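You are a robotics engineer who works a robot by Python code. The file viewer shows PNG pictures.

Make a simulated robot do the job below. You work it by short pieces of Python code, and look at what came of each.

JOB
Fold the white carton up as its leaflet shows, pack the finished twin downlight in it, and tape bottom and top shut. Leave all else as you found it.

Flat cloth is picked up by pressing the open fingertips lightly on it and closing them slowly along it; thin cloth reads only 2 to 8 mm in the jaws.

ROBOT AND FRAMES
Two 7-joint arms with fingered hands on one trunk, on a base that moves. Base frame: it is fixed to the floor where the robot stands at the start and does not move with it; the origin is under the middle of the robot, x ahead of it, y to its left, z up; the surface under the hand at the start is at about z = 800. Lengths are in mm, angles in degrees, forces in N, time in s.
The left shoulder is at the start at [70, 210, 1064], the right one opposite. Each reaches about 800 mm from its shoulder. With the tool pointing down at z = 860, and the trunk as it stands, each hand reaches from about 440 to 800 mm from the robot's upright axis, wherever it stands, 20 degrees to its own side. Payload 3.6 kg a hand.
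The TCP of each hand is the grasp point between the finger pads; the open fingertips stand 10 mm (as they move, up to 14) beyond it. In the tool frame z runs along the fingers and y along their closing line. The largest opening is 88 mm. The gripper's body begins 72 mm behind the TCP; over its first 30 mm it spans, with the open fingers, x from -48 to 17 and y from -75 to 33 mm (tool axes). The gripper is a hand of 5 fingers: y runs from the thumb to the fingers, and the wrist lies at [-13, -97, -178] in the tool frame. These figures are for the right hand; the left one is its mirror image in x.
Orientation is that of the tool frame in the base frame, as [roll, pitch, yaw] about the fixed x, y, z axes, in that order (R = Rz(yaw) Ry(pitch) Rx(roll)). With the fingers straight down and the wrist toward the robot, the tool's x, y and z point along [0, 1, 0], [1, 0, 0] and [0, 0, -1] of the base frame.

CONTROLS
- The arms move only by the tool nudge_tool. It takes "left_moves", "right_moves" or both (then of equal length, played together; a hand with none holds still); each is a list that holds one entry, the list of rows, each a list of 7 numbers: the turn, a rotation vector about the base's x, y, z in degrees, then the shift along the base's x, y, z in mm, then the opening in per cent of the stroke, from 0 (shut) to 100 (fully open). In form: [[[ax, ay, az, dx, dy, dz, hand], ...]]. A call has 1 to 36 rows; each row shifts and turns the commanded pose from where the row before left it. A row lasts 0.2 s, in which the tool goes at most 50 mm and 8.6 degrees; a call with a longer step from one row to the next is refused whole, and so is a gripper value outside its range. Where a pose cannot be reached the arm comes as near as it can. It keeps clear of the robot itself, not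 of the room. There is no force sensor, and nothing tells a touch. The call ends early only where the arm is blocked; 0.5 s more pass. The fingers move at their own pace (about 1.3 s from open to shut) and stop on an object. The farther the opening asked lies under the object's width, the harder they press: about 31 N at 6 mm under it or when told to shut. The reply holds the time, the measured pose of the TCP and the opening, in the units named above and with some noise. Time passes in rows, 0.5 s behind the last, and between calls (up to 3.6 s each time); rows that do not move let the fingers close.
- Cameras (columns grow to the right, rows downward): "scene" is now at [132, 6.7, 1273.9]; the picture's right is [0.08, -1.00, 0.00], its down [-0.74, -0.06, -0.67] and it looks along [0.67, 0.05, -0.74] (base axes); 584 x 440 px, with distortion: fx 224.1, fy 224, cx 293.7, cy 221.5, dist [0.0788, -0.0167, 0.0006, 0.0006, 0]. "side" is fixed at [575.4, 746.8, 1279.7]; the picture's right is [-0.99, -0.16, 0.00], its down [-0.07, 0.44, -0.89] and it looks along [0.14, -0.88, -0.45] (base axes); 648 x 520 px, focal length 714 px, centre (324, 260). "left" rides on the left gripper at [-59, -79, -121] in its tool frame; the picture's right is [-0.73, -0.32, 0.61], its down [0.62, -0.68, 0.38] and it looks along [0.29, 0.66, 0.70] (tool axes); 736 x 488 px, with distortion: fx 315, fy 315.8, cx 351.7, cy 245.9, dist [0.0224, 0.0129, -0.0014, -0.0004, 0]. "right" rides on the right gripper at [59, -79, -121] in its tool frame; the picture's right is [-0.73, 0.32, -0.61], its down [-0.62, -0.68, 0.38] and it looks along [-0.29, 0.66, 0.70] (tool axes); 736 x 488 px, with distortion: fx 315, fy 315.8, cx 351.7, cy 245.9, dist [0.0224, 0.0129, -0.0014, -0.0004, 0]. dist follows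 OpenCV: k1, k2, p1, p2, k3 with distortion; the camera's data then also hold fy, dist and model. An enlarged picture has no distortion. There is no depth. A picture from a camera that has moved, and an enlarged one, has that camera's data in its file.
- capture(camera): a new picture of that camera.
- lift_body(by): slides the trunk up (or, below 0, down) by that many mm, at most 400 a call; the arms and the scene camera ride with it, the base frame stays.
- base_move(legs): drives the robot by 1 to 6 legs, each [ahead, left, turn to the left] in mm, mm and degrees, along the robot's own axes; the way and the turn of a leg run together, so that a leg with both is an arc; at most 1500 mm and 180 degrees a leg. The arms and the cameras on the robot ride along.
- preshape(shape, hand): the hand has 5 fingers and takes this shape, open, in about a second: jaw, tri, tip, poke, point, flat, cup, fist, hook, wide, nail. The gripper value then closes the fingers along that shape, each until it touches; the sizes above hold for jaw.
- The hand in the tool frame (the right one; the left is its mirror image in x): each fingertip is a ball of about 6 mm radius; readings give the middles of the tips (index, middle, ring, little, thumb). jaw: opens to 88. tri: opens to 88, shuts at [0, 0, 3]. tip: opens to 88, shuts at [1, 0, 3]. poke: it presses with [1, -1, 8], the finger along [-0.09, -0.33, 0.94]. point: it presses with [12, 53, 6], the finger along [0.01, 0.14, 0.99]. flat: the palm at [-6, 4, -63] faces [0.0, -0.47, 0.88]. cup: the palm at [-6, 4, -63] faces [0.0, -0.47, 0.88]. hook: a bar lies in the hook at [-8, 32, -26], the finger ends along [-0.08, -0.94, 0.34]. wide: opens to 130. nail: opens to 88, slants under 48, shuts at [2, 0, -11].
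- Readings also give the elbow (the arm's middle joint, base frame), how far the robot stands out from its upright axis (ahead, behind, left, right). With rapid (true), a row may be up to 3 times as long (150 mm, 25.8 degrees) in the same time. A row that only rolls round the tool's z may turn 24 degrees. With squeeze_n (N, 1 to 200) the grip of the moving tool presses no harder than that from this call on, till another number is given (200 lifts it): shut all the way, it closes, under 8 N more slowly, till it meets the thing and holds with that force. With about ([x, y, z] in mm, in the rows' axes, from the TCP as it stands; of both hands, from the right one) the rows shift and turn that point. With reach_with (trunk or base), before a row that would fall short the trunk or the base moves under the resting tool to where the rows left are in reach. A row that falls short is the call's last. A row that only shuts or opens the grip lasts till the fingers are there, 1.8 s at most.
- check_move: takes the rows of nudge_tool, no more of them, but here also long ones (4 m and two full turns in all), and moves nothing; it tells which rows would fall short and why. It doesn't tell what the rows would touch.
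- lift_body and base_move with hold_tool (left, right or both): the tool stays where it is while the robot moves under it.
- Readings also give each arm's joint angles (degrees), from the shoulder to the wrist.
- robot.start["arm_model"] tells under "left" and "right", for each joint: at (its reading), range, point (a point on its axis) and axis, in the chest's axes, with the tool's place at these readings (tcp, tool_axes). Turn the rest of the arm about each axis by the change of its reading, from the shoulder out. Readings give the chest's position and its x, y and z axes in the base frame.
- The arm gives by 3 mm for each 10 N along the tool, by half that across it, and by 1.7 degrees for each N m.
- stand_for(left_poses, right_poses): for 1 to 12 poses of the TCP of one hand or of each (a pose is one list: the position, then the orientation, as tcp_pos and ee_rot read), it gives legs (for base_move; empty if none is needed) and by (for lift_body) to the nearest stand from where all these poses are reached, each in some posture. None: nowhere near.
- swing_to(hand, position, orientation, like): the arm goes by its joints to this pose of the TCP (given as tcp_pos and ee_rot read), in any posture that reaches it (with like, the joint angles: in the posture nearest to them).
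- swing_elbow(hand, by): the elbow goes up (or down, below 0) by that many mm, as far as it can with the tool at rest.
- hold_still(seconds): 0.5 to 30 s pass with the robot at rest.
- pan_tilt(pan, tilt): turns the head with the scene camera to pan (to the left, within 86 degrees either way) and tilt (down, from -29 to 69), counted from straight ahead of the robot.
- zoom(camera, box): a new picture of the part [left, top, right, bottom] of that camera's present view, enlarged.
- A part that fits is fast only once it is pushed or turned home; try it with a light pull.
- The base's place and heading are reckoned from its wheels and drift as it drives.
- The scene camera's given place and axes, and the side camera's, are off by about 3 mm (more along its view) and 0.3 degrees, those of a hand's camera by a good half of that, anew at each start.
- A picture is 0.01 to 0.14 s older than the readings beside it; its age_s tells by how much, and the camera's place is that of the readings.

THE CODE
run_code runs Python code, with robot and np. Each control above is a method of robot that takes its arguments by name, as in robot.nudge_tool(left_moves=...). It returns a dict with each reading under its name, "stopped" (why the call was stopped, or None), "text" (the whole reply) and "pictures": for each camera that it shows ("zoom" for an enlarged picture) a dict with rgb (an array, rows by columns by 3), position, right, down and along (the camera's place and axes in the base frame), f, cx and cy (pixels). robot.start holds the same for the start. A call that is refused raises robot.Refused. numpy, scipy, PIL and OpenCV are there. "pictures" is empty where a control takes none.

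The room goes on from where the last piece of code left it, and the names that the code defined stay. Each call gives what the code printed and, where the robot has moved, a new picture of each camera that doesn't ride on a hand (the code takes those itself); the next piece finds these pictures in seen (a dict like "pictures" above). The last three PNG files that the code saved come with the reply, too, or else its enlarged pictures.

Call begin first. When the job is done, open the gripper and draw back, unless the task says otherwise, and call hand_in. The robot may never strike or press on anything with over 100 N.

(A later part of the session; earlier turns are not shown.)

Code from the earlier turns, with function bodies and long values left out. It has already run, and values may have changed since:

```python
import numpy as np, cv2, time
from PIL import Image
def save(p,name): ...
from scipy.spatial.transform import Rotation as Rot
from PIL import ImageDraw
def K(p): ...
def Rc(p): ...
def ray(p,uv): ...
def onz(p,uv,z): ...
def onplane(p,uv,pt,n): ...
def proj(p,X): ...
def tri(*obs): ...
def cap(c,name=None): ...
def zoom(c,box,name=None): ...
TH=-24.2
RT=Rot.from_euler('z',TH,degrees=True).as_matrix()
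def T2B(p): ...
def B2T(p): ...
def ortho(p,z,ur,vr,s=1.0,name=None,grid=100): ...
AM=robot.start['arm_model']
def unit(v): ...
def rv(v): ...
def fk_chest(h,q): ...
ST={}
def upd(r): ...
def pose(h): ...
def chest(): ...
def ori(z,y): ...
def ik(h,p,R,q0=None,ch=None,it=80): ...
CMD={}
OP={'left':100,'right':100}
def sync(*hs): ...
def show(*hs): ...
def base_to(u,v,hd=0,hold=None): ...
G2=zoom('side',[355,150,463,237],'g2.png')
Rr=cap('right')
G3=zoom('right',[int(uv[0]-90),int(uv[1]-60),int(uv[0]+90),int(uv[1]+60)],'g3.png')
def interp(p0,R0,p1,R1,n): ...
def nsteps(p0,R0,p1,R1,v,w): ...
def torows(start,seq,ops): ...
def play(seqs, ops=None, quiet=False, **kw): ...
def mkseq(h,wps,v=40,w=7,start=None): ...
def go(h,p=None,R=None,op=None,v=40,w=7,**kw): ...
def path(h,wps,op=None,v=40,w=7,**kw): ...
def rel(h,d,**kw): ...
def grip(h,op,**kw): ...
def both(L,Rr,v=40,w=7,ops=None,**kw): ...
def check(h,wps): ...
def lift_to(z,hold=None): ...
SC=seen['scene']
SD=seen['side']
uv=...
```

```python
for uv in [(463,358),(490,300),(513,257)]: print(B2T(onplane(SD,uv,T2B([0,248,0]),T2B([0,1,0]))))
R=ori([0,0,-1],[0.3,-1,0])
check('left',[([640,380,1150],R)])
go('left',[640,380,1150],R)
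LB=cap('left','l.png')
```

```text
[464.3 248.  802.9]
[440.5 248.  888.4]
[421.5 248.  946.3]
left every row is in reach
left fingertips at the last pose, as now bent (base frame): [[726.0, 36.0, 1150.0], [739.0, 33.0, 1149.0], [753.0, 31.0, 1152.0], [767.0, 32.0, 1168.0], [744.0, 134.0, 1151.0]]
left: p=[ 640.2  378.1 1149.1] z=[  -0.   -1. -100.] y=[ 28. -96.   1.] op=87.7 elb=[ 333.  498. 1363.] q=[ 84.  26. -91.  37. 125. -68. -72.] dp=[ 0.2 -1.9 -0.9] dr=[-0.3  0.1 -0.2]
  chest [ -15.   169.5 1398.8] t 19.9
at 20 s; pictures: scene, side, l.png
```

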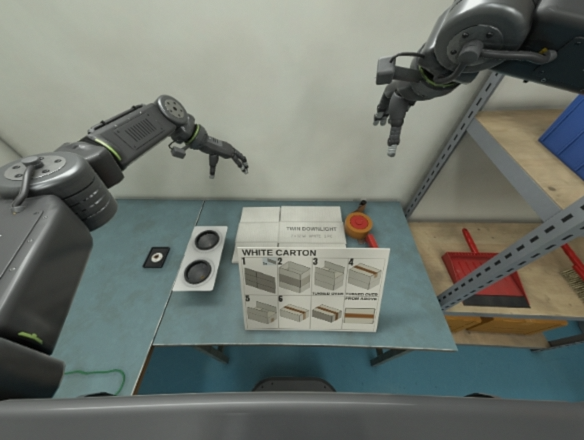

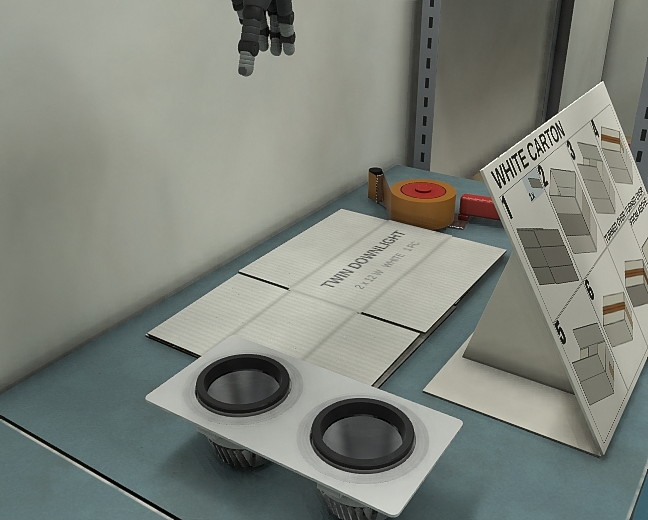

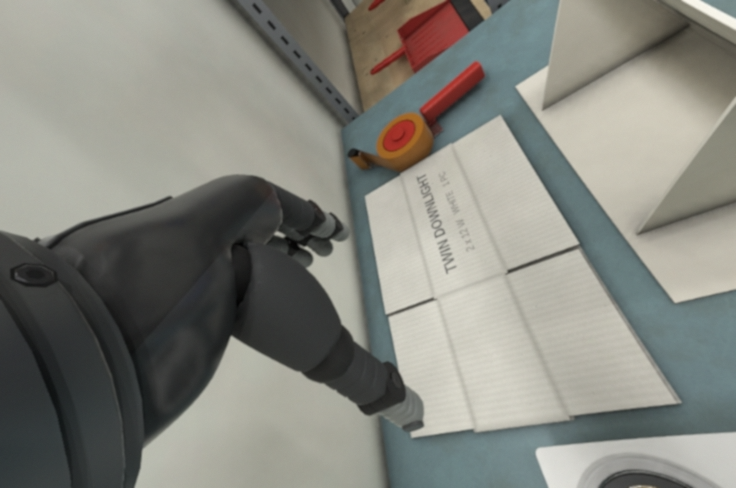

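```python
t=24;RL=ori([-np.sin(np.radians(t)),0,-np.cos(np.radians(t))],[1,0,0])
pg=np.array([422.5,124,1044.4]);ax=np.array([0.5,0,0.866])
path('left',[([520,200,1180],RL),pg+ax*80],op=70)
go('left',pg,v=20)
A=zoom('side',[440,40,648,260],'a.png')
grip('left',0,squeeze_n=10)
B=zoom('side',[400,300,648,500])
rel('left',[0,0,6],v=3)
C=zoom('side',[400,300,648,500])
Image.fromarray(np.hstack([B['rgb'],C['rgb']])).save('b.png')
```

```text
left: p=[ 460.8  119.5 1115.4] z=[-41.  -0. -91.] y=[ 91.   0. -41.] op=62.3 elb=[ 353.  385. 1438.] q=[  99.    4. -117.   87.   87.  -62.   84.] dp=[-1.7 -4.5  1.7] dr=[ 0.  -0.1  0.2]
  chest [ -15.   170.2 1401.9] t 24.2
left: p=[ 419.4  120.  1045.6] z=[-41.  -0. -91.] y=[ 91.   0. -41.] op=62.3 elb=[ 354.  390. 1385.] q=[  91.    5. -118.   92.   75.  -62.   93.] dp=[-3.1 -4.   1.2] dr=[ 0.  -0.1  0.2]
  chest [ -14.9  168.8 1394.5] t 25.9
left: p=[ 419.3  120.1 1045.5] z=[-41.  -0. -91.] y=[ 91.  -0. -41.] op=1.1 elb=[ 357.  393. 1384.] q=[  91.    5. -118.   93.   75.  -62.   93.] dp=[-3.2 -3.9  1.1] dr=[-0.1  0.  -0.1]
  chest [ -14.5  171.2 1394.7] t 29.0
left: p=[ 420.3  121.4 1051.1] z=[-41.  -0. -91.] y=[ 91.  -0. -41.] op=1.4 elb=[ 354.  391. 1387.] q=[  91.    5. -117.   93.   75.  -63.   93.] dp=[-2.2 -2.6  0.7] dr=[-0.1 -0.1 -0.1]
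  chest [ -14.5  171.2 1394.7] t 29.8
at 30 s; pictures: scene, side, a.png, b.png
```

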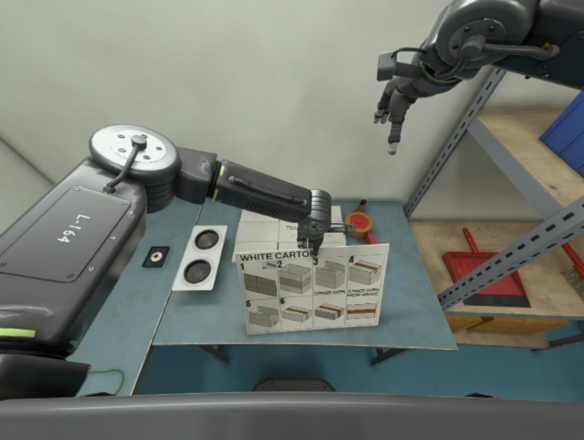

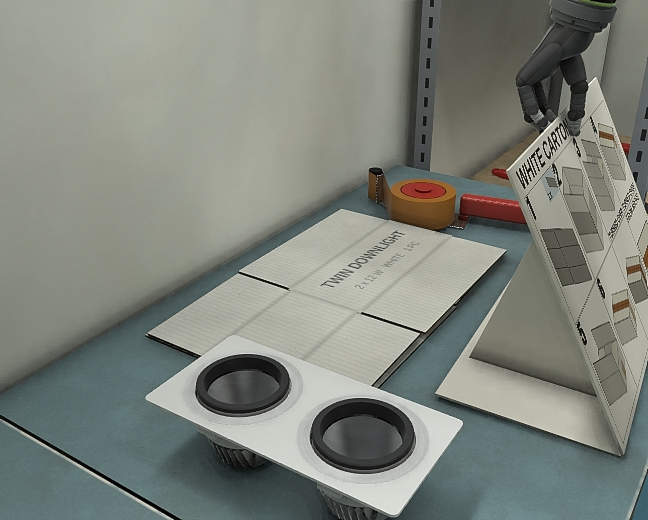

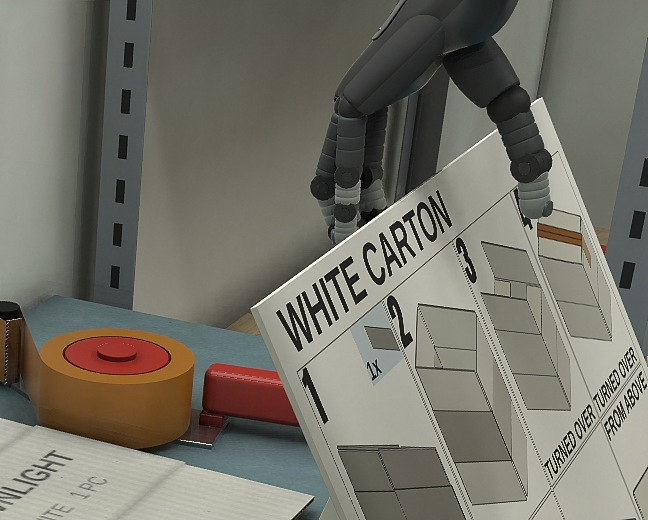

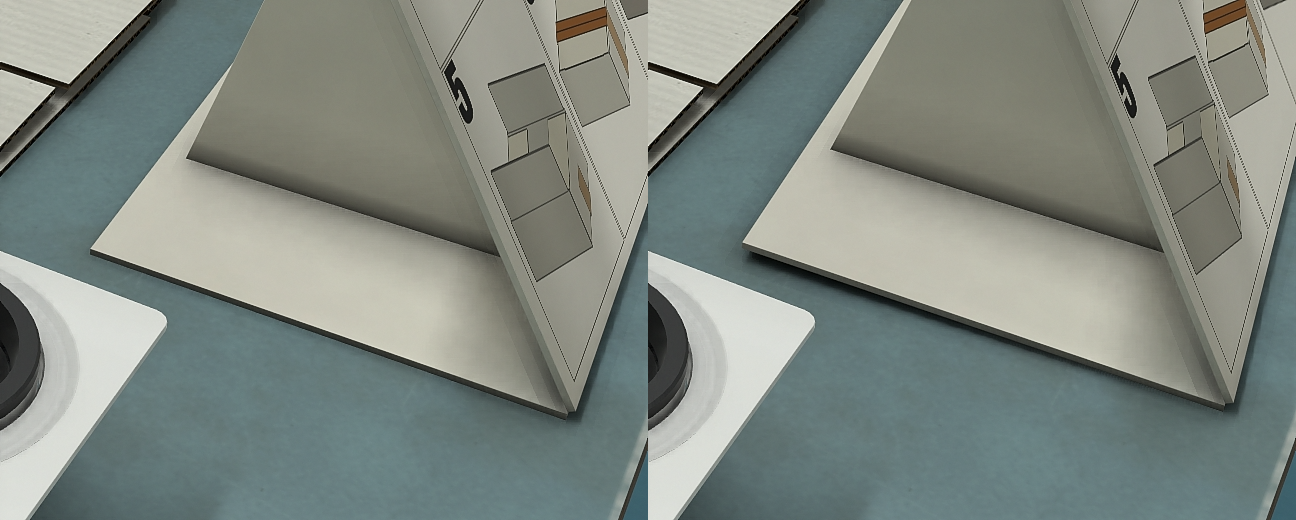

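```python
grip('left',0,squeeze_n=20)
rel('left',[10,10,30],v=8)
rel('left',[20,60,100],v=15)
upd(robot.pan_tilt(pan=20,tilt=69));F=cap('scene','f.png')
upd(robot.pan_tilt(pan=15,tilt=50))
```

```text
left: p=[ 420.6  121.4 1051.5] z=[-41.  -0. -91.] y=[ 91.  -0. -41.] op=0.0 elb=[ 354.  391. 1387.] q=[  91.    5. -117.   93.   75.  -63.   93.] dp=[-1.9 -2.6  1.1] dr=[-0.1 -0.1 -0.1]
  chest [ -14.4  171.4 1394.7] t 30.6
left: p=[ 430.7  132.1 1082.8] z=[-40.  -0. -91.] y=[ 91.   0. -40.] op=0.0 elb=[ 351.  406. 1405.] q=[  94.    8. -115.   95.   78.  -65.   90.] dp=[-1.8 -1.9  2.4] dr=[-0.1 -0.2  0.2]
  chest [ -14.3  171.4 1394.7] t 32.1
left: p=[ 449.9  192.3 1181.4] z=[-40.  -0. -91.] y=[ 91.   0. -40.] op=0.0 elb=[ 332.  467. 1478.] q=[ 108.   20. -113.  102.   90.  -68.   80.] dp=[-2.6 -1.7  1. ] dr=[-0.1 -0.2  0.1]
  chest [ -15.1  171.2 1395.6] t 34.3
at 37 s; pictures: scene, side, f.png
```

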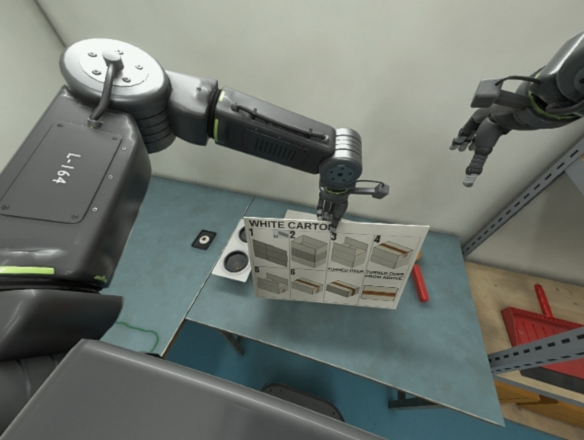

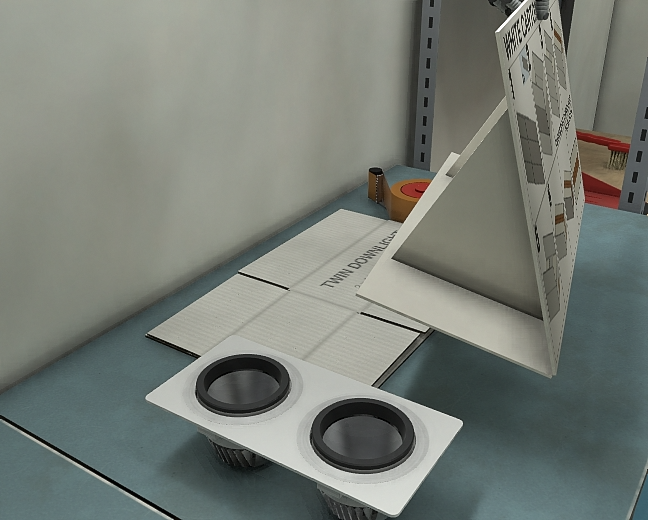

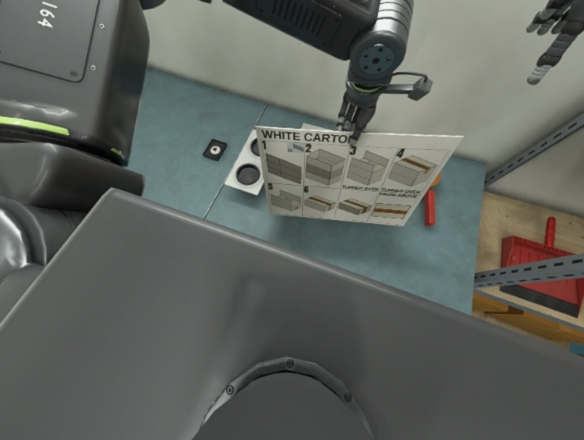

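```python
rel('left',[0,60,40],v=15)
base_to(30,310,1);show()
RP=rv([0,0,88])@RL
check('left',[([500,650,1230],rv([0,0,45])@RL),([500,900,1200],RP),[500,900,1080],[500,940,1045]])
upd(robot.pan_tilt(pan=35,tilt=45))
```

```text
left: p=[ 450.5  251.4 1223.8] z=[-40.  -0. -91.] y=[ 91.   0. -40.] op=0.0 elb=[ 304.  519. 1497.] q=[ 114.   30. -114.  107.   94.  -70.   74.] dp=[-2.  -2.6  3.4] dr=[-0.1 -0.2  0.1]
  chest [ -15.1  170.8 1394.5] t 38.3
base [ 33.  307.8   0. ] 0.3999999999999986 None
left: p=[ 500.6  381.8 1223.4] z=[-40.   0. -91.] y=[ 91.  -1. -40.] op=0.0 elb=[ 356.  651. 1499.] q=[ 114.   30. -114.  107.   94.  -70.   74.] dp=[0. 0. 0.] dr=[0. 0. 0.]
right: p=[ 542.4  144.6 1367. ] z=[  -0.    0. -100.] y=[100.   1.  -0.] op=87.5 elb=[ 294. -117. 1498.] q=[ 119.   51.  -95.  114. -100.   82. -115.] dp=[0. 0. 0.] dr=[0. 0. 0.]
  chest [  32.9  306.1 1394.3] t 40.6
left every row is in reach
left fingertips at the last pose, as now bent (base frame): [[848.0, 655.0, 1041.0], [833.0, 659.0, 1040.0], [821.0, 665.0, 1046.0], [813.0, 674.0, 1054.0], [839.0, 648.0, 1046.0]]
at 42 s; pictures: scene, side
```

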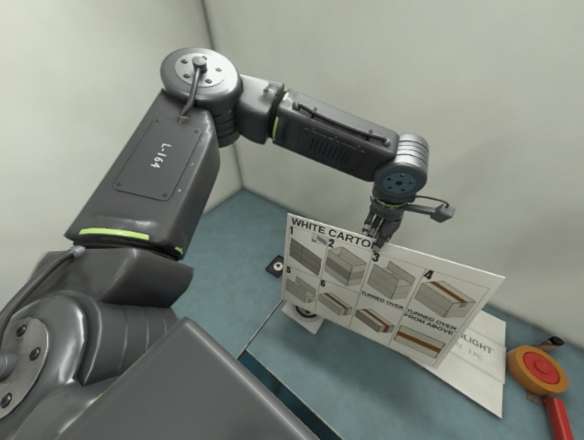

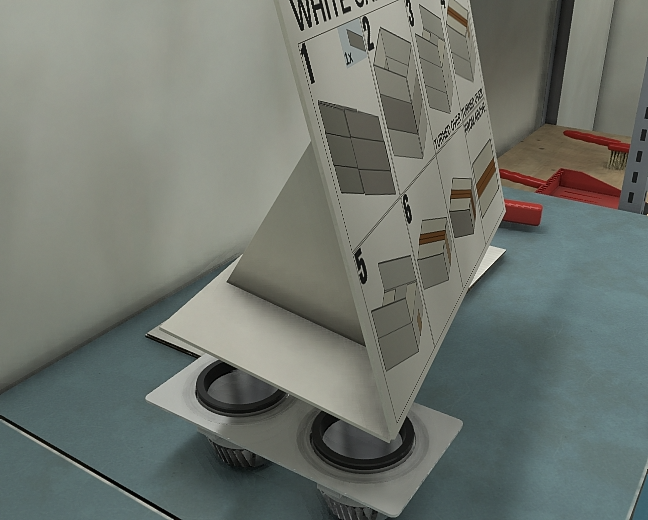

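```python
RP=rv([0,0,84])@RL
path('left',[([510,650,1230],rv([0,0,42])@RL),([515,885,1200],RP)],v=22,w=3.5)
go('left',[515,885,1110],v=15)
upd(robot.pan_tilt(pan=45,tilt=45))
a=ortho(cap('scene'),800,(100,900),(400,1250),0.9,'o.png')
```

```text
left: p=[ 514.5  889.  1197.9] z=[ -5. -40. -91.] y=[ 10.  91. -41.] op=0.0 elb=[ 213.  800. 1441.] q=[ 121.   69. -134.   66.   93.  -78.   77.] dp=[-0.5  4.  -2.1] dr=[-0.   0.  -0.4]
  chest [  34.4  309.3 1389.8] t 48.1
left: p=[ 514.5  885.  1107.8] z=[ -4. -40. -91.] y=[ 10.  91. -41.] op=0.0 elb=[ 227.  800. 1406.] q=[ 103.   68. -128.   65.   92.  -66.   80.] dp=[-0.5 -0.  -2.2] dr=[-0.   0.  -0.3]
  chest [  33.1  310.3 1394.9] t 49.7
at 51 s; pictures: scene, side, o.png
```

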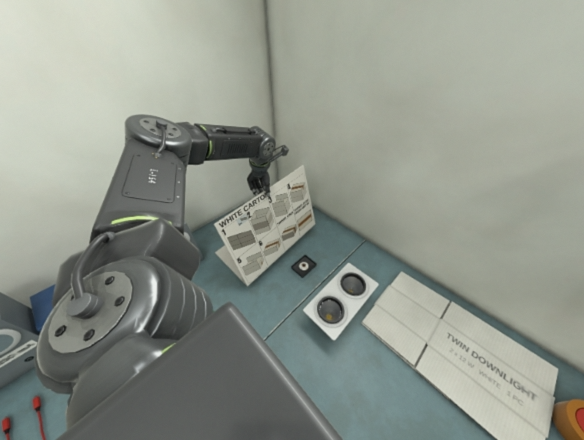

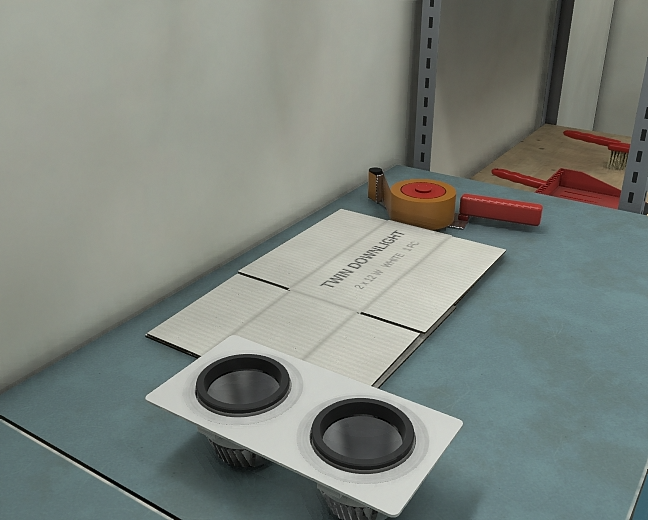

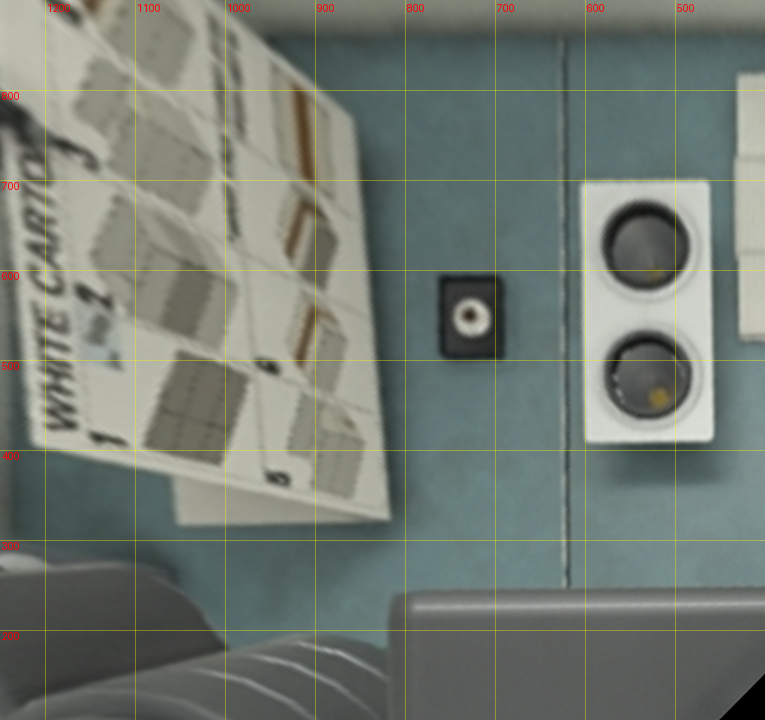

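```python
seq=[[515,885,1076]]
for d in (85,100,115,128,138,141):
    seq.append([515,885+d-70,800+np.sqrt(281**2-d*d)])
path('left',seq,v=8)
a=ortho(cap('scene'),800,(100,900),(400,1250),0.9,'o.png')
Z=zoom('scene',[195,150,355,300],'z.png')
```

```text
left: p=[ 513.7  953.6 1048.3] z=[ -4. -41. -91.] y=[ 10.  91. -41.] op=0.0 elb=[ 309.  731. 1317.] q=[  72.   47. -114.    6.  118.  -64.   43.] dp=[-1.3 -2.4  5.2] dr=[-0.1 -0.3 -0.3]
  chest [  31.7  304.9 1400.3] t 55.0
at 55 s; pictures: scene, side, o.png, z.png
```

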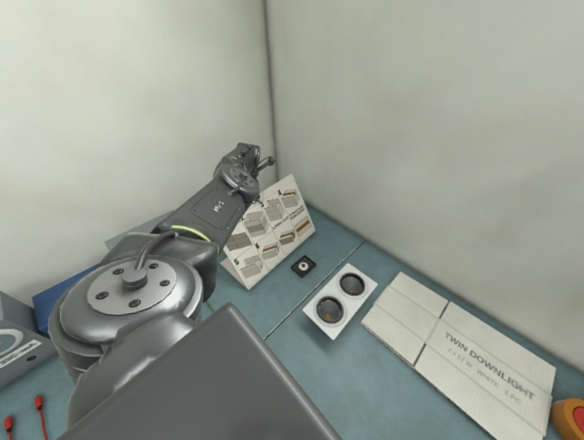

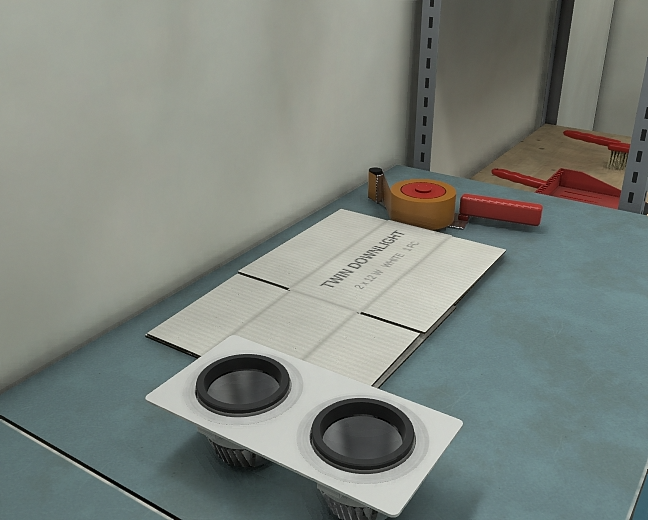

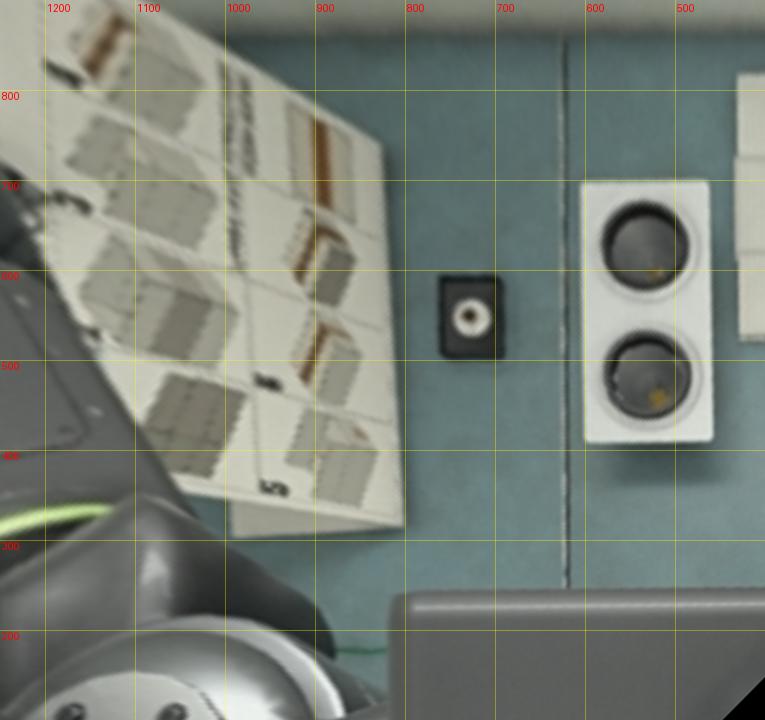

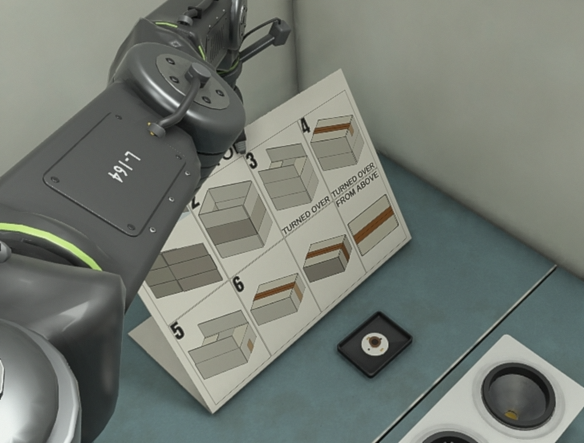

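```python
LEAFPARK=dict(pose=pose('left'),base=(33,308,0.4))
grip('left',75)
go('left',[515,955,1120],v=15)
RD=ori([0,0,-1],[1,0,0])
path('left',[[500,900,1200],([520,650,1250],RD)])
a=ortho(cap('scene'),800,(100,900),(400,1250),0.9,'o.png')
base_to(0,170,0)
upd(robot.pan_tilt(pan=0,tilt=50));show()
```

```text
left: p=[ 514.   955.9 1042.6] z=[ -4. -40. -91.] y=[ 10.  91. -41.] op=64.1 elb=[ 306.  727. 1316.] q=[  71.   47. -114.    6.  118.  -63.   43.] dp=[-1.  -0.1 -0.5] dr=[-0.  -0.1 -0.2]
  chest [  33.   309.6 1400. ] t 57.2
left: p=[ 516.1  958.5 1120. ] z=[ -5. -41. -91.] y=[  9.  91. -41.] op=64.1 elb=[ 264.  780. 1380.] q=[  87.   62. -110.   35.   97.  -69.   58.] dp=[1.1 3.5 0. ] dr=[-0.1  0.3 -0.1]
  chest [  33.8  308.9 1401.2] t 58.9
left: p=[ 520.7  649.8 1248.3] z=[  -0.    0. -100.] y=[100.   0.  -0.] op=64.1 elb=[ 171.  818. 1425.] q=[ 116.   80. -114.  119.   70.  -62.   44.] dp=[ 0.7 -0.2 -1.7] dr=[0.1 0.2 0.1]
  chest [  32.6  309.1 1399.9] t 62.8
base [ -5.8 167.6   0. ] 0.09999999999999787 None
left: p=[ 489.3  504.3 1248. ] z=[  -1.    0. -100.] y=[100.  -1.  -1.] op=64.1 elb=[ 144.  675. 1426.] q=[ 116.   79. -114.  119.   70.  -62.   44.] dp=[ 0.9  0.5 -1. ] dr=[0. 0. 0.]
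right: p=[ 506.1    0.4 1368.1] z=[  -0.   -0. -100.] y=[100.   0.  -0.] op=87.5 elb=[ 256. -259. 1497.] q=[ 118.   51.  -96.  115. -101.   81. -115.] dp=[ 1.5  0.3 -0.1] dr=[-0.1 -0.   0. ]
  chest [  -0.6  168.5 1401. ] t 66.9
at 67 s; pictures: scene, side, o.png
```

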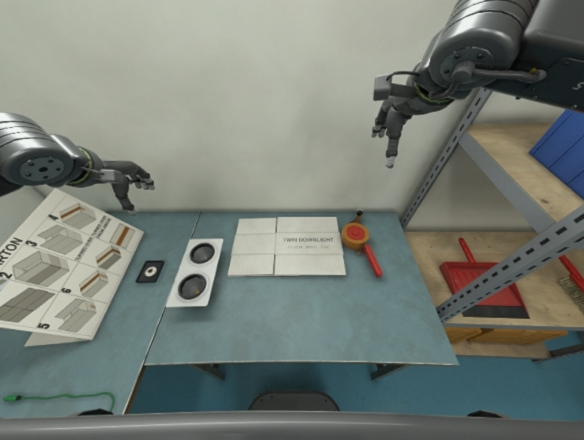

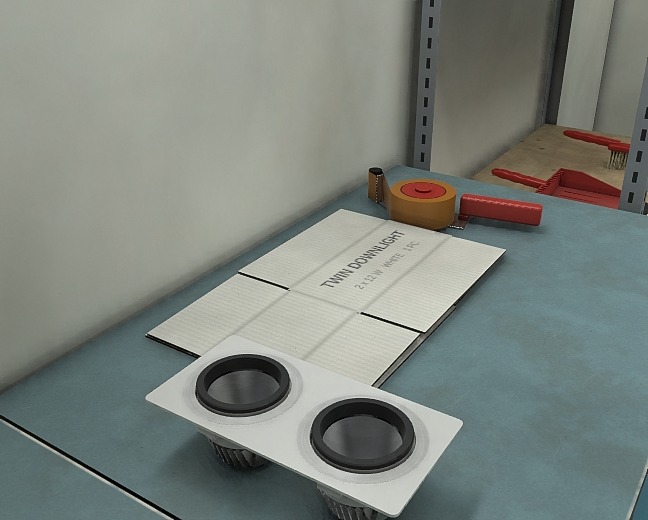

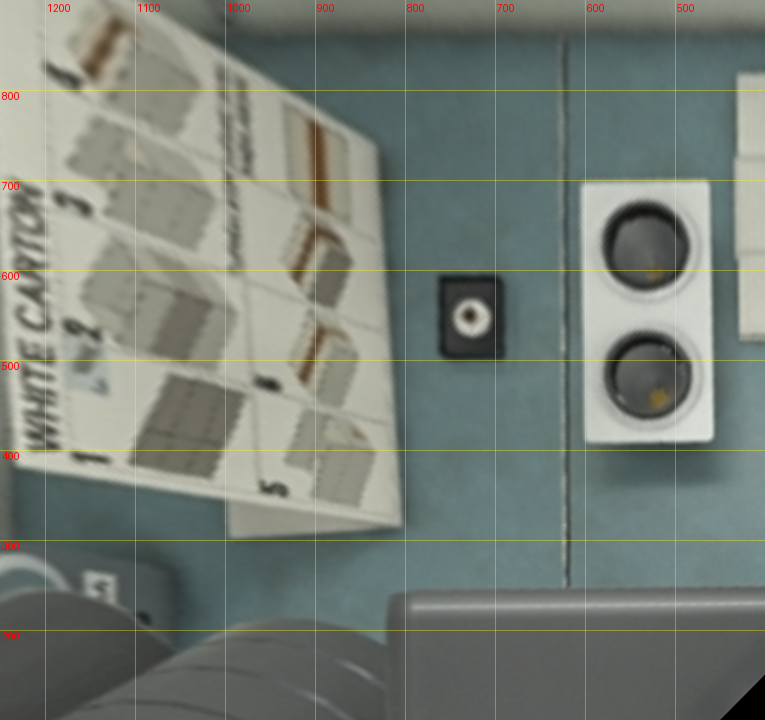

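```python
lift_to(1200)
upd(robot.pan_tilt(pan=0,tilt=45))
SC=cap('scene')
def zat(c,P,half,name=None,pic=None):
    p=pic or cap(c);uv=proj(p,T2B(P))[0];H,W=p['rgb'].shape[:2];hh=half*H/W
    x0=int(np.clip(uv[0]-half,0,W-2*half));y0=int(np.clip(uv[1]-hh,0,H-2*hh))
    return zoom(c,[x0,y0,int(x0+2*half),int(y0+2*hh)],name)
def tile(ps,name,cols=2):
    ims=[p['rgb'] if isinstance(p,dict) else p for p in ps];h=max(i.shape[0] for i in ims);w=max(i.shape[1] for i in ims)
    rows=-(-len(ims)//cols);O=np.zeros((h*rows,w*cols,3),'u1')
    for k,i in enumerate(ims): O[(k//cols)*h:(k//cols)*h+i.shape[0],(k%cols)*w:(k%cols)*w+i.shape[1]]=i
    Image.fromarray(O).save(name)
a=zat('scene',[520,300,805],55);b=zat('scene',[520,60,805],55);c=zat('side',[520,200,805],60);d=zat('side',[800,420,805],54)
tile([a,b,c,d],'t.png')
GA=zat('scene',[680,-130,830],65);GB=zat('side',[690,-130,830],100);DA=zat('scene',[510,510,860],70);DB=zat('side',[510,510,850],170)
tile([GA,GB,DA,DB],'t2.png')
```

```text
at 71 s; pictures: scene, side, t.png, t2.png
```

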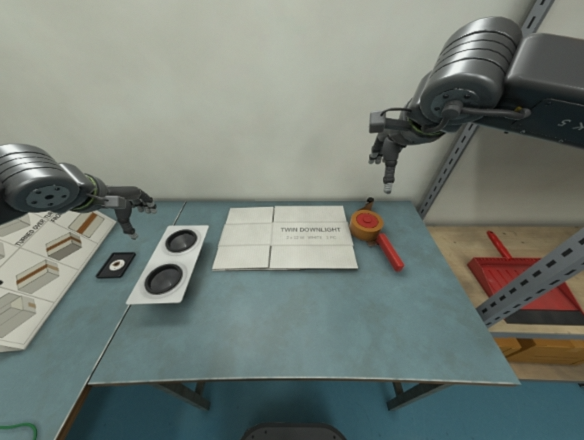

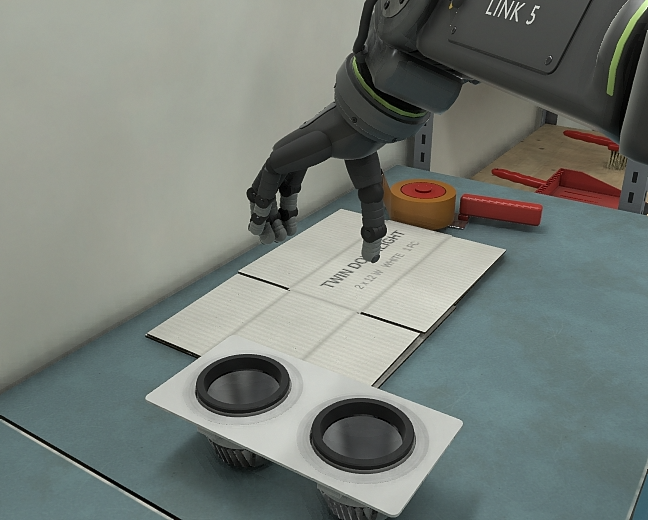

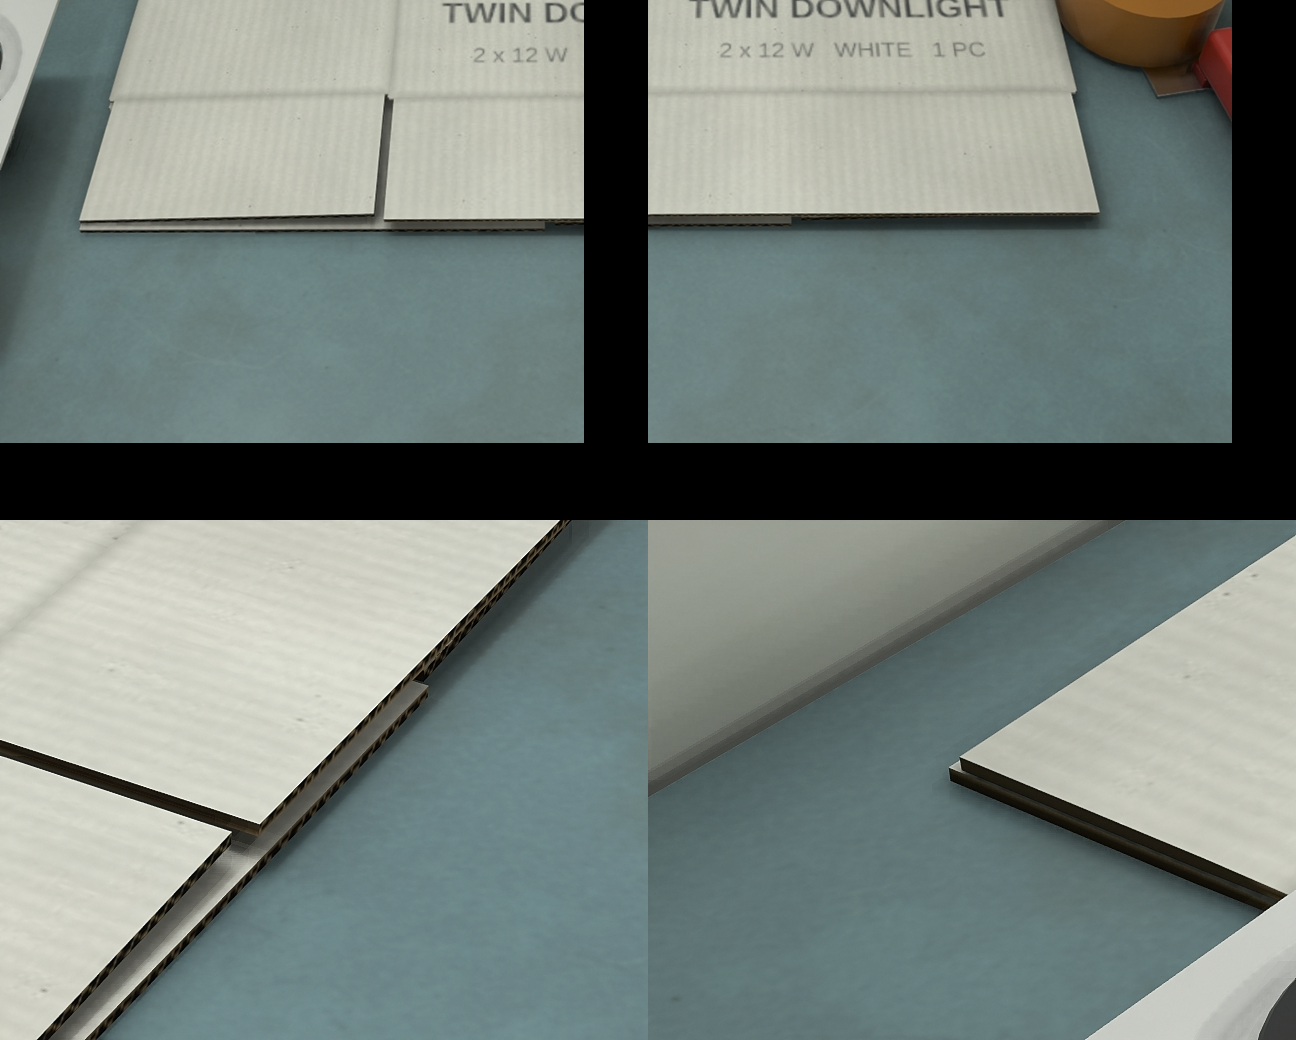

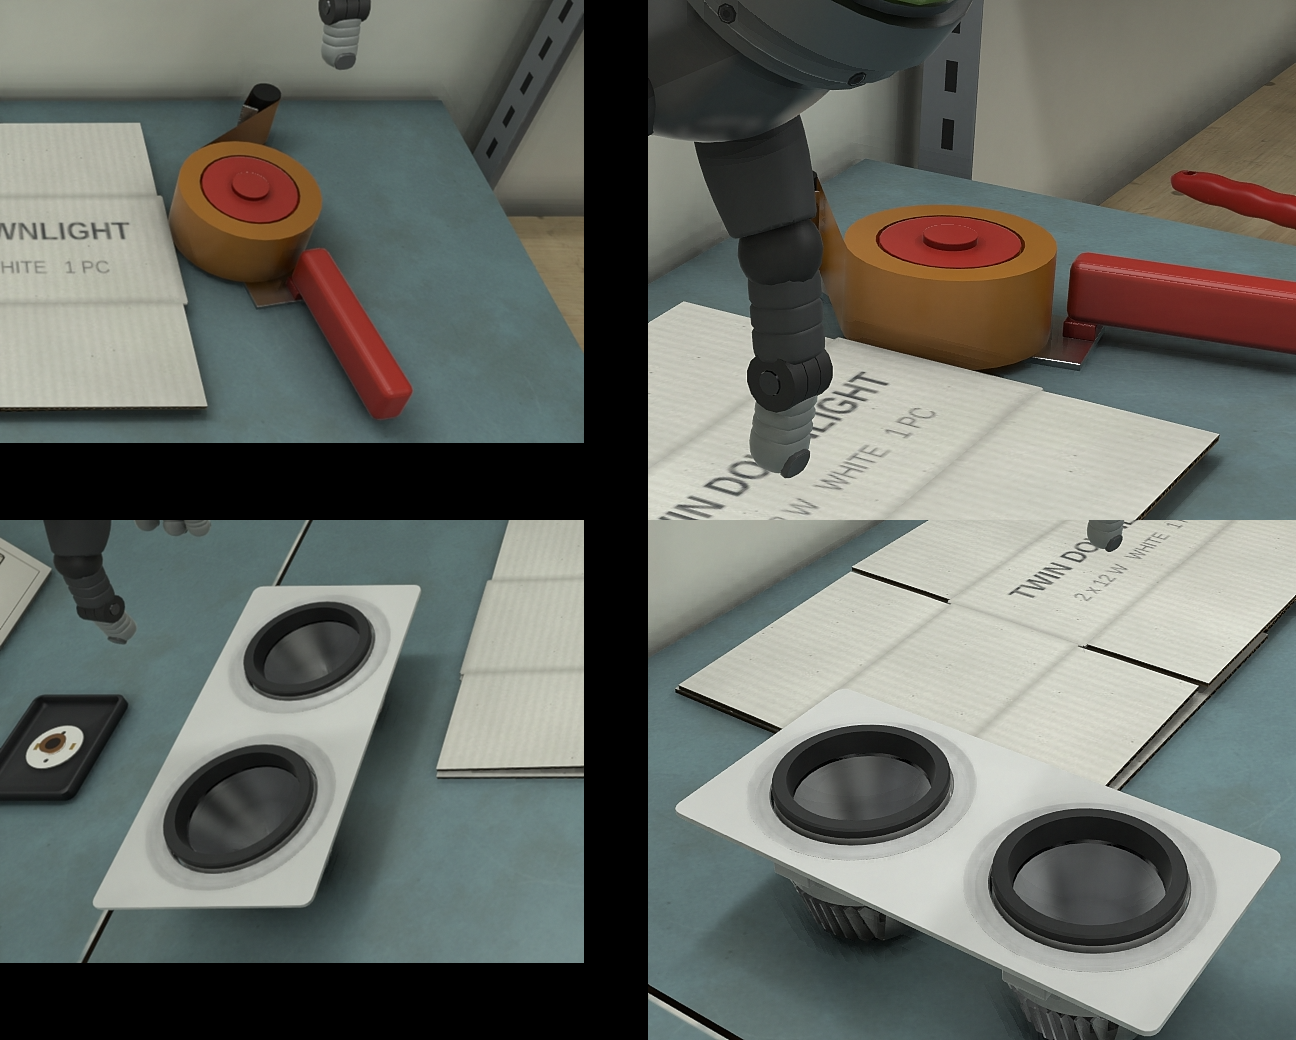

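```python
def tt(*o):
    X,e=tri(*o);return B2T(X),e
def oz(p,uv,z): return B2T(onz(p,uv,z))
print('hub',tt((GA,(251,183)),(GB,(302,233)),(G3,(341,207))))
print('roller',tt((GA,(264,93)),(G2,(123,117)),(G3,(492,80))))
print('teeth',tt((G2,(130,154)),(G3,(450,78))))
print('root',tt((G2,(168,148)),(G3,(460,100))))
print('handle far',tt((GA,(315,256)),(GB,(442,260)),(G3,(328,358))))
SD=seen['side'];print('handle near',tt((GA,(396,393)),(SD,(541,205))))
print('plate corner',tt((GA,(257,306)),(GB,(432,364)),(G3,(210,368))))
o1=ortho(G3,858,(600,880),(-240,-20),3,None,20);o2=ortho(GA,846,(480,760),(-240,-20),3,None,20)
tile([o1,o2],'t.png')
print('DL',[tt((DA,a),(DB,b)) for a,b in [((254,66),(26,288)),((422,64),(197,167)),((316,386),(634,335)),((92,387),(505,518))]])
print('ring',tt((DA,(240,283)),(DB,(441,350))))
```

```text
hub (array([688.2, -86.7, 863.6]), array([3. , 3.8, 1.8]))
roller (array([ 798.9, -123.5,  862.3]), array([2.7, 3.8, 2.7]))
teeth (array([ 785.7, -106.2,  857.7]), array([2.7, 2.7]))
root (array([ 779.1, -117. ,  857.5]), array([2.6, 2.6]))
handle far (array([ 628.7, -122.4,  849.9]), array([1.3, 5.3, 4.4]))
handle near (array([ 506.6, -139.1,  854.3]), array([1.2, 1.2]))
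plate corner (array([613. , -87.1, 809.1]), array([2.9, 3.5, 2.1]))
DL [(array([637.4, 573.9, 883.1]), array([1.2, 1.2])), (array([640.3, 446.3, 881.7]), array([1.9, 1.9])), (array([386.3, 441.8, 876.5]), array([0.2, 0.2])), (array([383.8, 570.8, 878.5]), array([0.2, 0.2]))]
ring (array([449.1, 508. , 885.4]), array([0.2, 0.2]))
at 71 s; pictures: t.png
```

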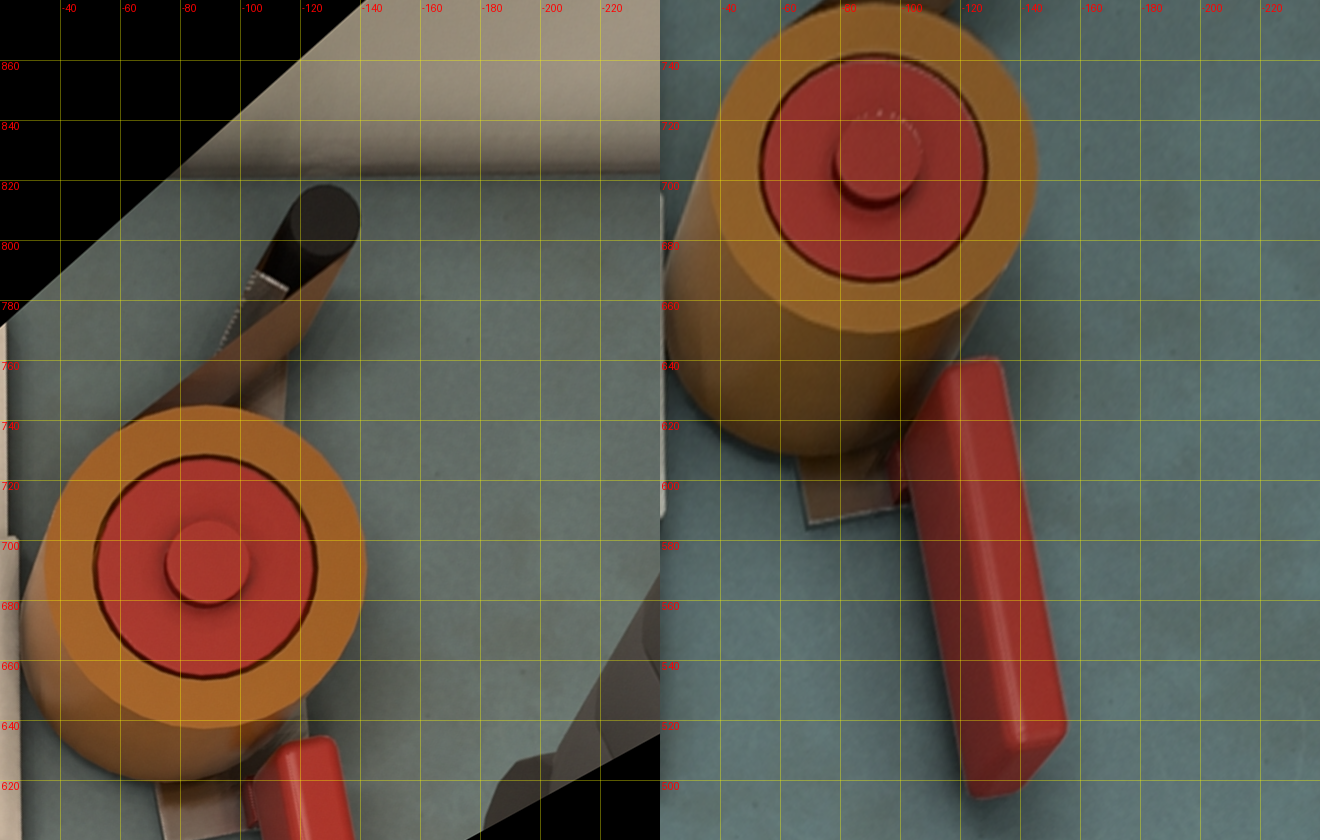

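```python
def tips(h):
    p,R=pose(h);return p+np.array(ST[h+'_fingertips'])@R.T
def over(p,pts=None,hands=(),segs=None,rad=6):
    I=Image.fromarray(p['rgb']);D=ImageDraw.Draw(I,'RGBA')
    def dep(X): return (T2B(X)-p['position'])@p['along']
    for h in hands:
        for X in tips(h):
            if dep(X)<20: continue
            u,v=proj(p,T2B(X))[0];r=p['f']*rad/dep(X);D.ellipse([u-r,v-r,u+r,v+r],outline=(255,0,0,255))
    for X in ([] if pts is None else pts):
        u,v=proj(p,T2B(X))[0];D.line([u-4,v,u+4,v],fill=(0,255,0,255));D.line([u,v-4,u,v+4],fill=(0,255,0,255))
    for a,b in ([] if segs is None else segs):
        q=proj(p,T2B(np.linspace(a,b,8)));D.line([tuple(x) for x in q],fill=(0,90,255,200))
    return np.array(I)
def shape(h,s):
    r=upd(robot.preshape(shape=s,hand=h));OP[h]=100;return r
go('left',[430,560,1150],RD,op=100)
Rv=rv([0,0,25])@RD
go('right',[600,200,950],Rv)
ims=[]
def snap(lbl):
    p,R=pose('right');z=zat('side',p+R@np.array([0,-10,-60]),105);im=over(z,[p],['right']);I=Image.fromarray(im);ImageDraw.Draw(I).text((5,5),lbl,fill=(255,0,0));ims.append(np.array(I.resize((486,390))));print(lbl,ST['right_opening'],ST['right_fingertips'])
snap('jaw100');grip('right',30);snap('jaw30');grip('right',0);snap('jaw0')
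for s in ('wide','flat','cup','hook','point','poke','fist','nail'):
    shape('right',s);snap(s)
    if s=='hook': grip('right',0);snap('hook0')
shape('right','jaw')
tile(ims,'t.png',4)
```

```text
left: p=[ 430.3  561.3 1147.5] z=[   0.   -0. -100.] y=[100.   0.   0.] op=88.0 elb=[  87.  686. 1208.] q=[ 127.   91. -101.  119.   84.  -80.   29.] dp=[ 0.3  1.3 -2.5] dr=[-0.1 -0.1  0. ]
  chest [  -1.6  167.9 1199.7] t 72.2
right: p=[599.5 200.5 947.2] z=[   0.    0. -100.] y=[91. 42.  0.] op=87.8 elb=[ 369.  -93. 1216.] q=[  95.   14. -111.   81. -115.   46. -122.] dp=[-0.5  0.5 -2.8] dr=[ 0.  -0.1  0. ]
  chest [  -0.5  170.  1201.4] t 75.2
jaw100 87.8 [[5.6, 49.1, 2.0], [-8.0, 50.7, 2.9], [-22.1, 50.4, -0.3], [-35.9, 48.0, -15.9], [-0.1, -49.6, 1.5]]
right: p=[598.9 199.2 948.6] z=[   0.    0. -100.] y=[91. 42.  0.] op=26.0 elb=[ 372.  -94. 1218.] q=[  95.   15. -111.   82. -115.   46. -122.] dp=[-1.1 -0.8 -1.4] dr=[ 0.  -0.1  0. ]
  chest [  -0.5  170.1 1201.4] t 77.7
jaw30 26.0 [[4.7, 19.0, 2.4], [-9.2, 19.6, 2.3], [-23.0, 19.3, -0.3], [-35.8, 20.7, -10.3], [-1.5, -18.8, 1.7]]
right: p=[599.3 199.3 946.8] z=[   0.    0. -100.] y=[91. 42.  0.] op=0.0 elb=[ 369.  -94. 1214.] q=[  95.   15. -111.   82. -115.   46. -122.] dp=[-0.7 -0.7 -3.2] dr=[ 0.  -0.1  0. ]
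  chest [  -0.5  170.1 1201.4] t 79.5
jaw0 0.0 [[7.0, 2.4, 3.4], [-8.4, 0.4, 2.4], [-22.9, 2.1, 1.2], [-35.9, 4.3, -9.9], [-0.6, -0.7, -0.2]]
wide 123.3 [[5.7, 67.9, -10.4], [-9.6, 67.2, -8.4], [-23.7, 65.0, -8.6], [-39.9, 61.4, -25.9], [-1.3, -65.3, -7.1]]
flat 80.4 [[8.9, 80.1, -20.3], [-9.1, 87.7, -14.5], [-26.5, 79.9, -18.9], [-46.5, 65.7, -31.3], [44.9, 41.5, -37.5]]
cup 56.2 [[16.2, 82.9, -24.2], [-8.4, 91.3, -20.1], [-31.7, 84.2, -23.0], [-52.5, 64.0, -32.7], [42.4, 36.8, -31.0]]
hook 39.9 [[6.8, 29.9, -12.1], [-8.7, 35.4, -7.5], [-23.3, 31.8, -10.9], [-40.7, 22.6, -23.8], [40.9, 41.6, -35.8]]
right: p=[599.2 199.2 946.8] z=[   0.    0. -100.] y=[91. 42.  0.] op=2.4 elb=[ 369.  -94. 1214.] q=[  95.   15. -111.   82. -115.   46. -122.] dp=[-0.8 -0.8 -3.2] dr=[ 0.  -0.1  0. ]
  chest [  -0.5  170.1 1201.4] t 86.0
hook0 2.4 [[6.5, 1.1, -44.7], [-7.3, 1.7, -43.4], [-23.6, 0.2, -44.7], [-37.2, -1.4, -50.2], [36.0, 43.7, -36.0]]
point 0.0 [[11.7, 54.8, -0.9], [-7.3, -5.8, -42.7], [-20.5, -8.3, -48.5], [-31.0, -9.8, -51.4], [16.3, 28.9, -22.8]]
poke 0.0 [[-0.4, 12.0, 5.7], [-8.0, -3.1, -36.3], [-21.7, -5.9, -41.8], [-32.2, -7.2, -46.3], [28.0, 34.0, -25.3]]
fist 0.0 [[4.7, -4.4, -45.2], [-7.8, -6.5, -43.9], [-21.7, -9.0, -47.8], [-31.1, -7.7, -50.8], [17.9, 17.8, -16.2]]
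nail 79.5 [[-0.4, 45.9, 2.9], [-6.8, -4.7, -39.9], [-20.8, -6.7, -47.9], [-31.0, -6.7, -53.1], [1.3, -46.5, 1.6]]
at 94 s; pictures: scene, side, t.png
```

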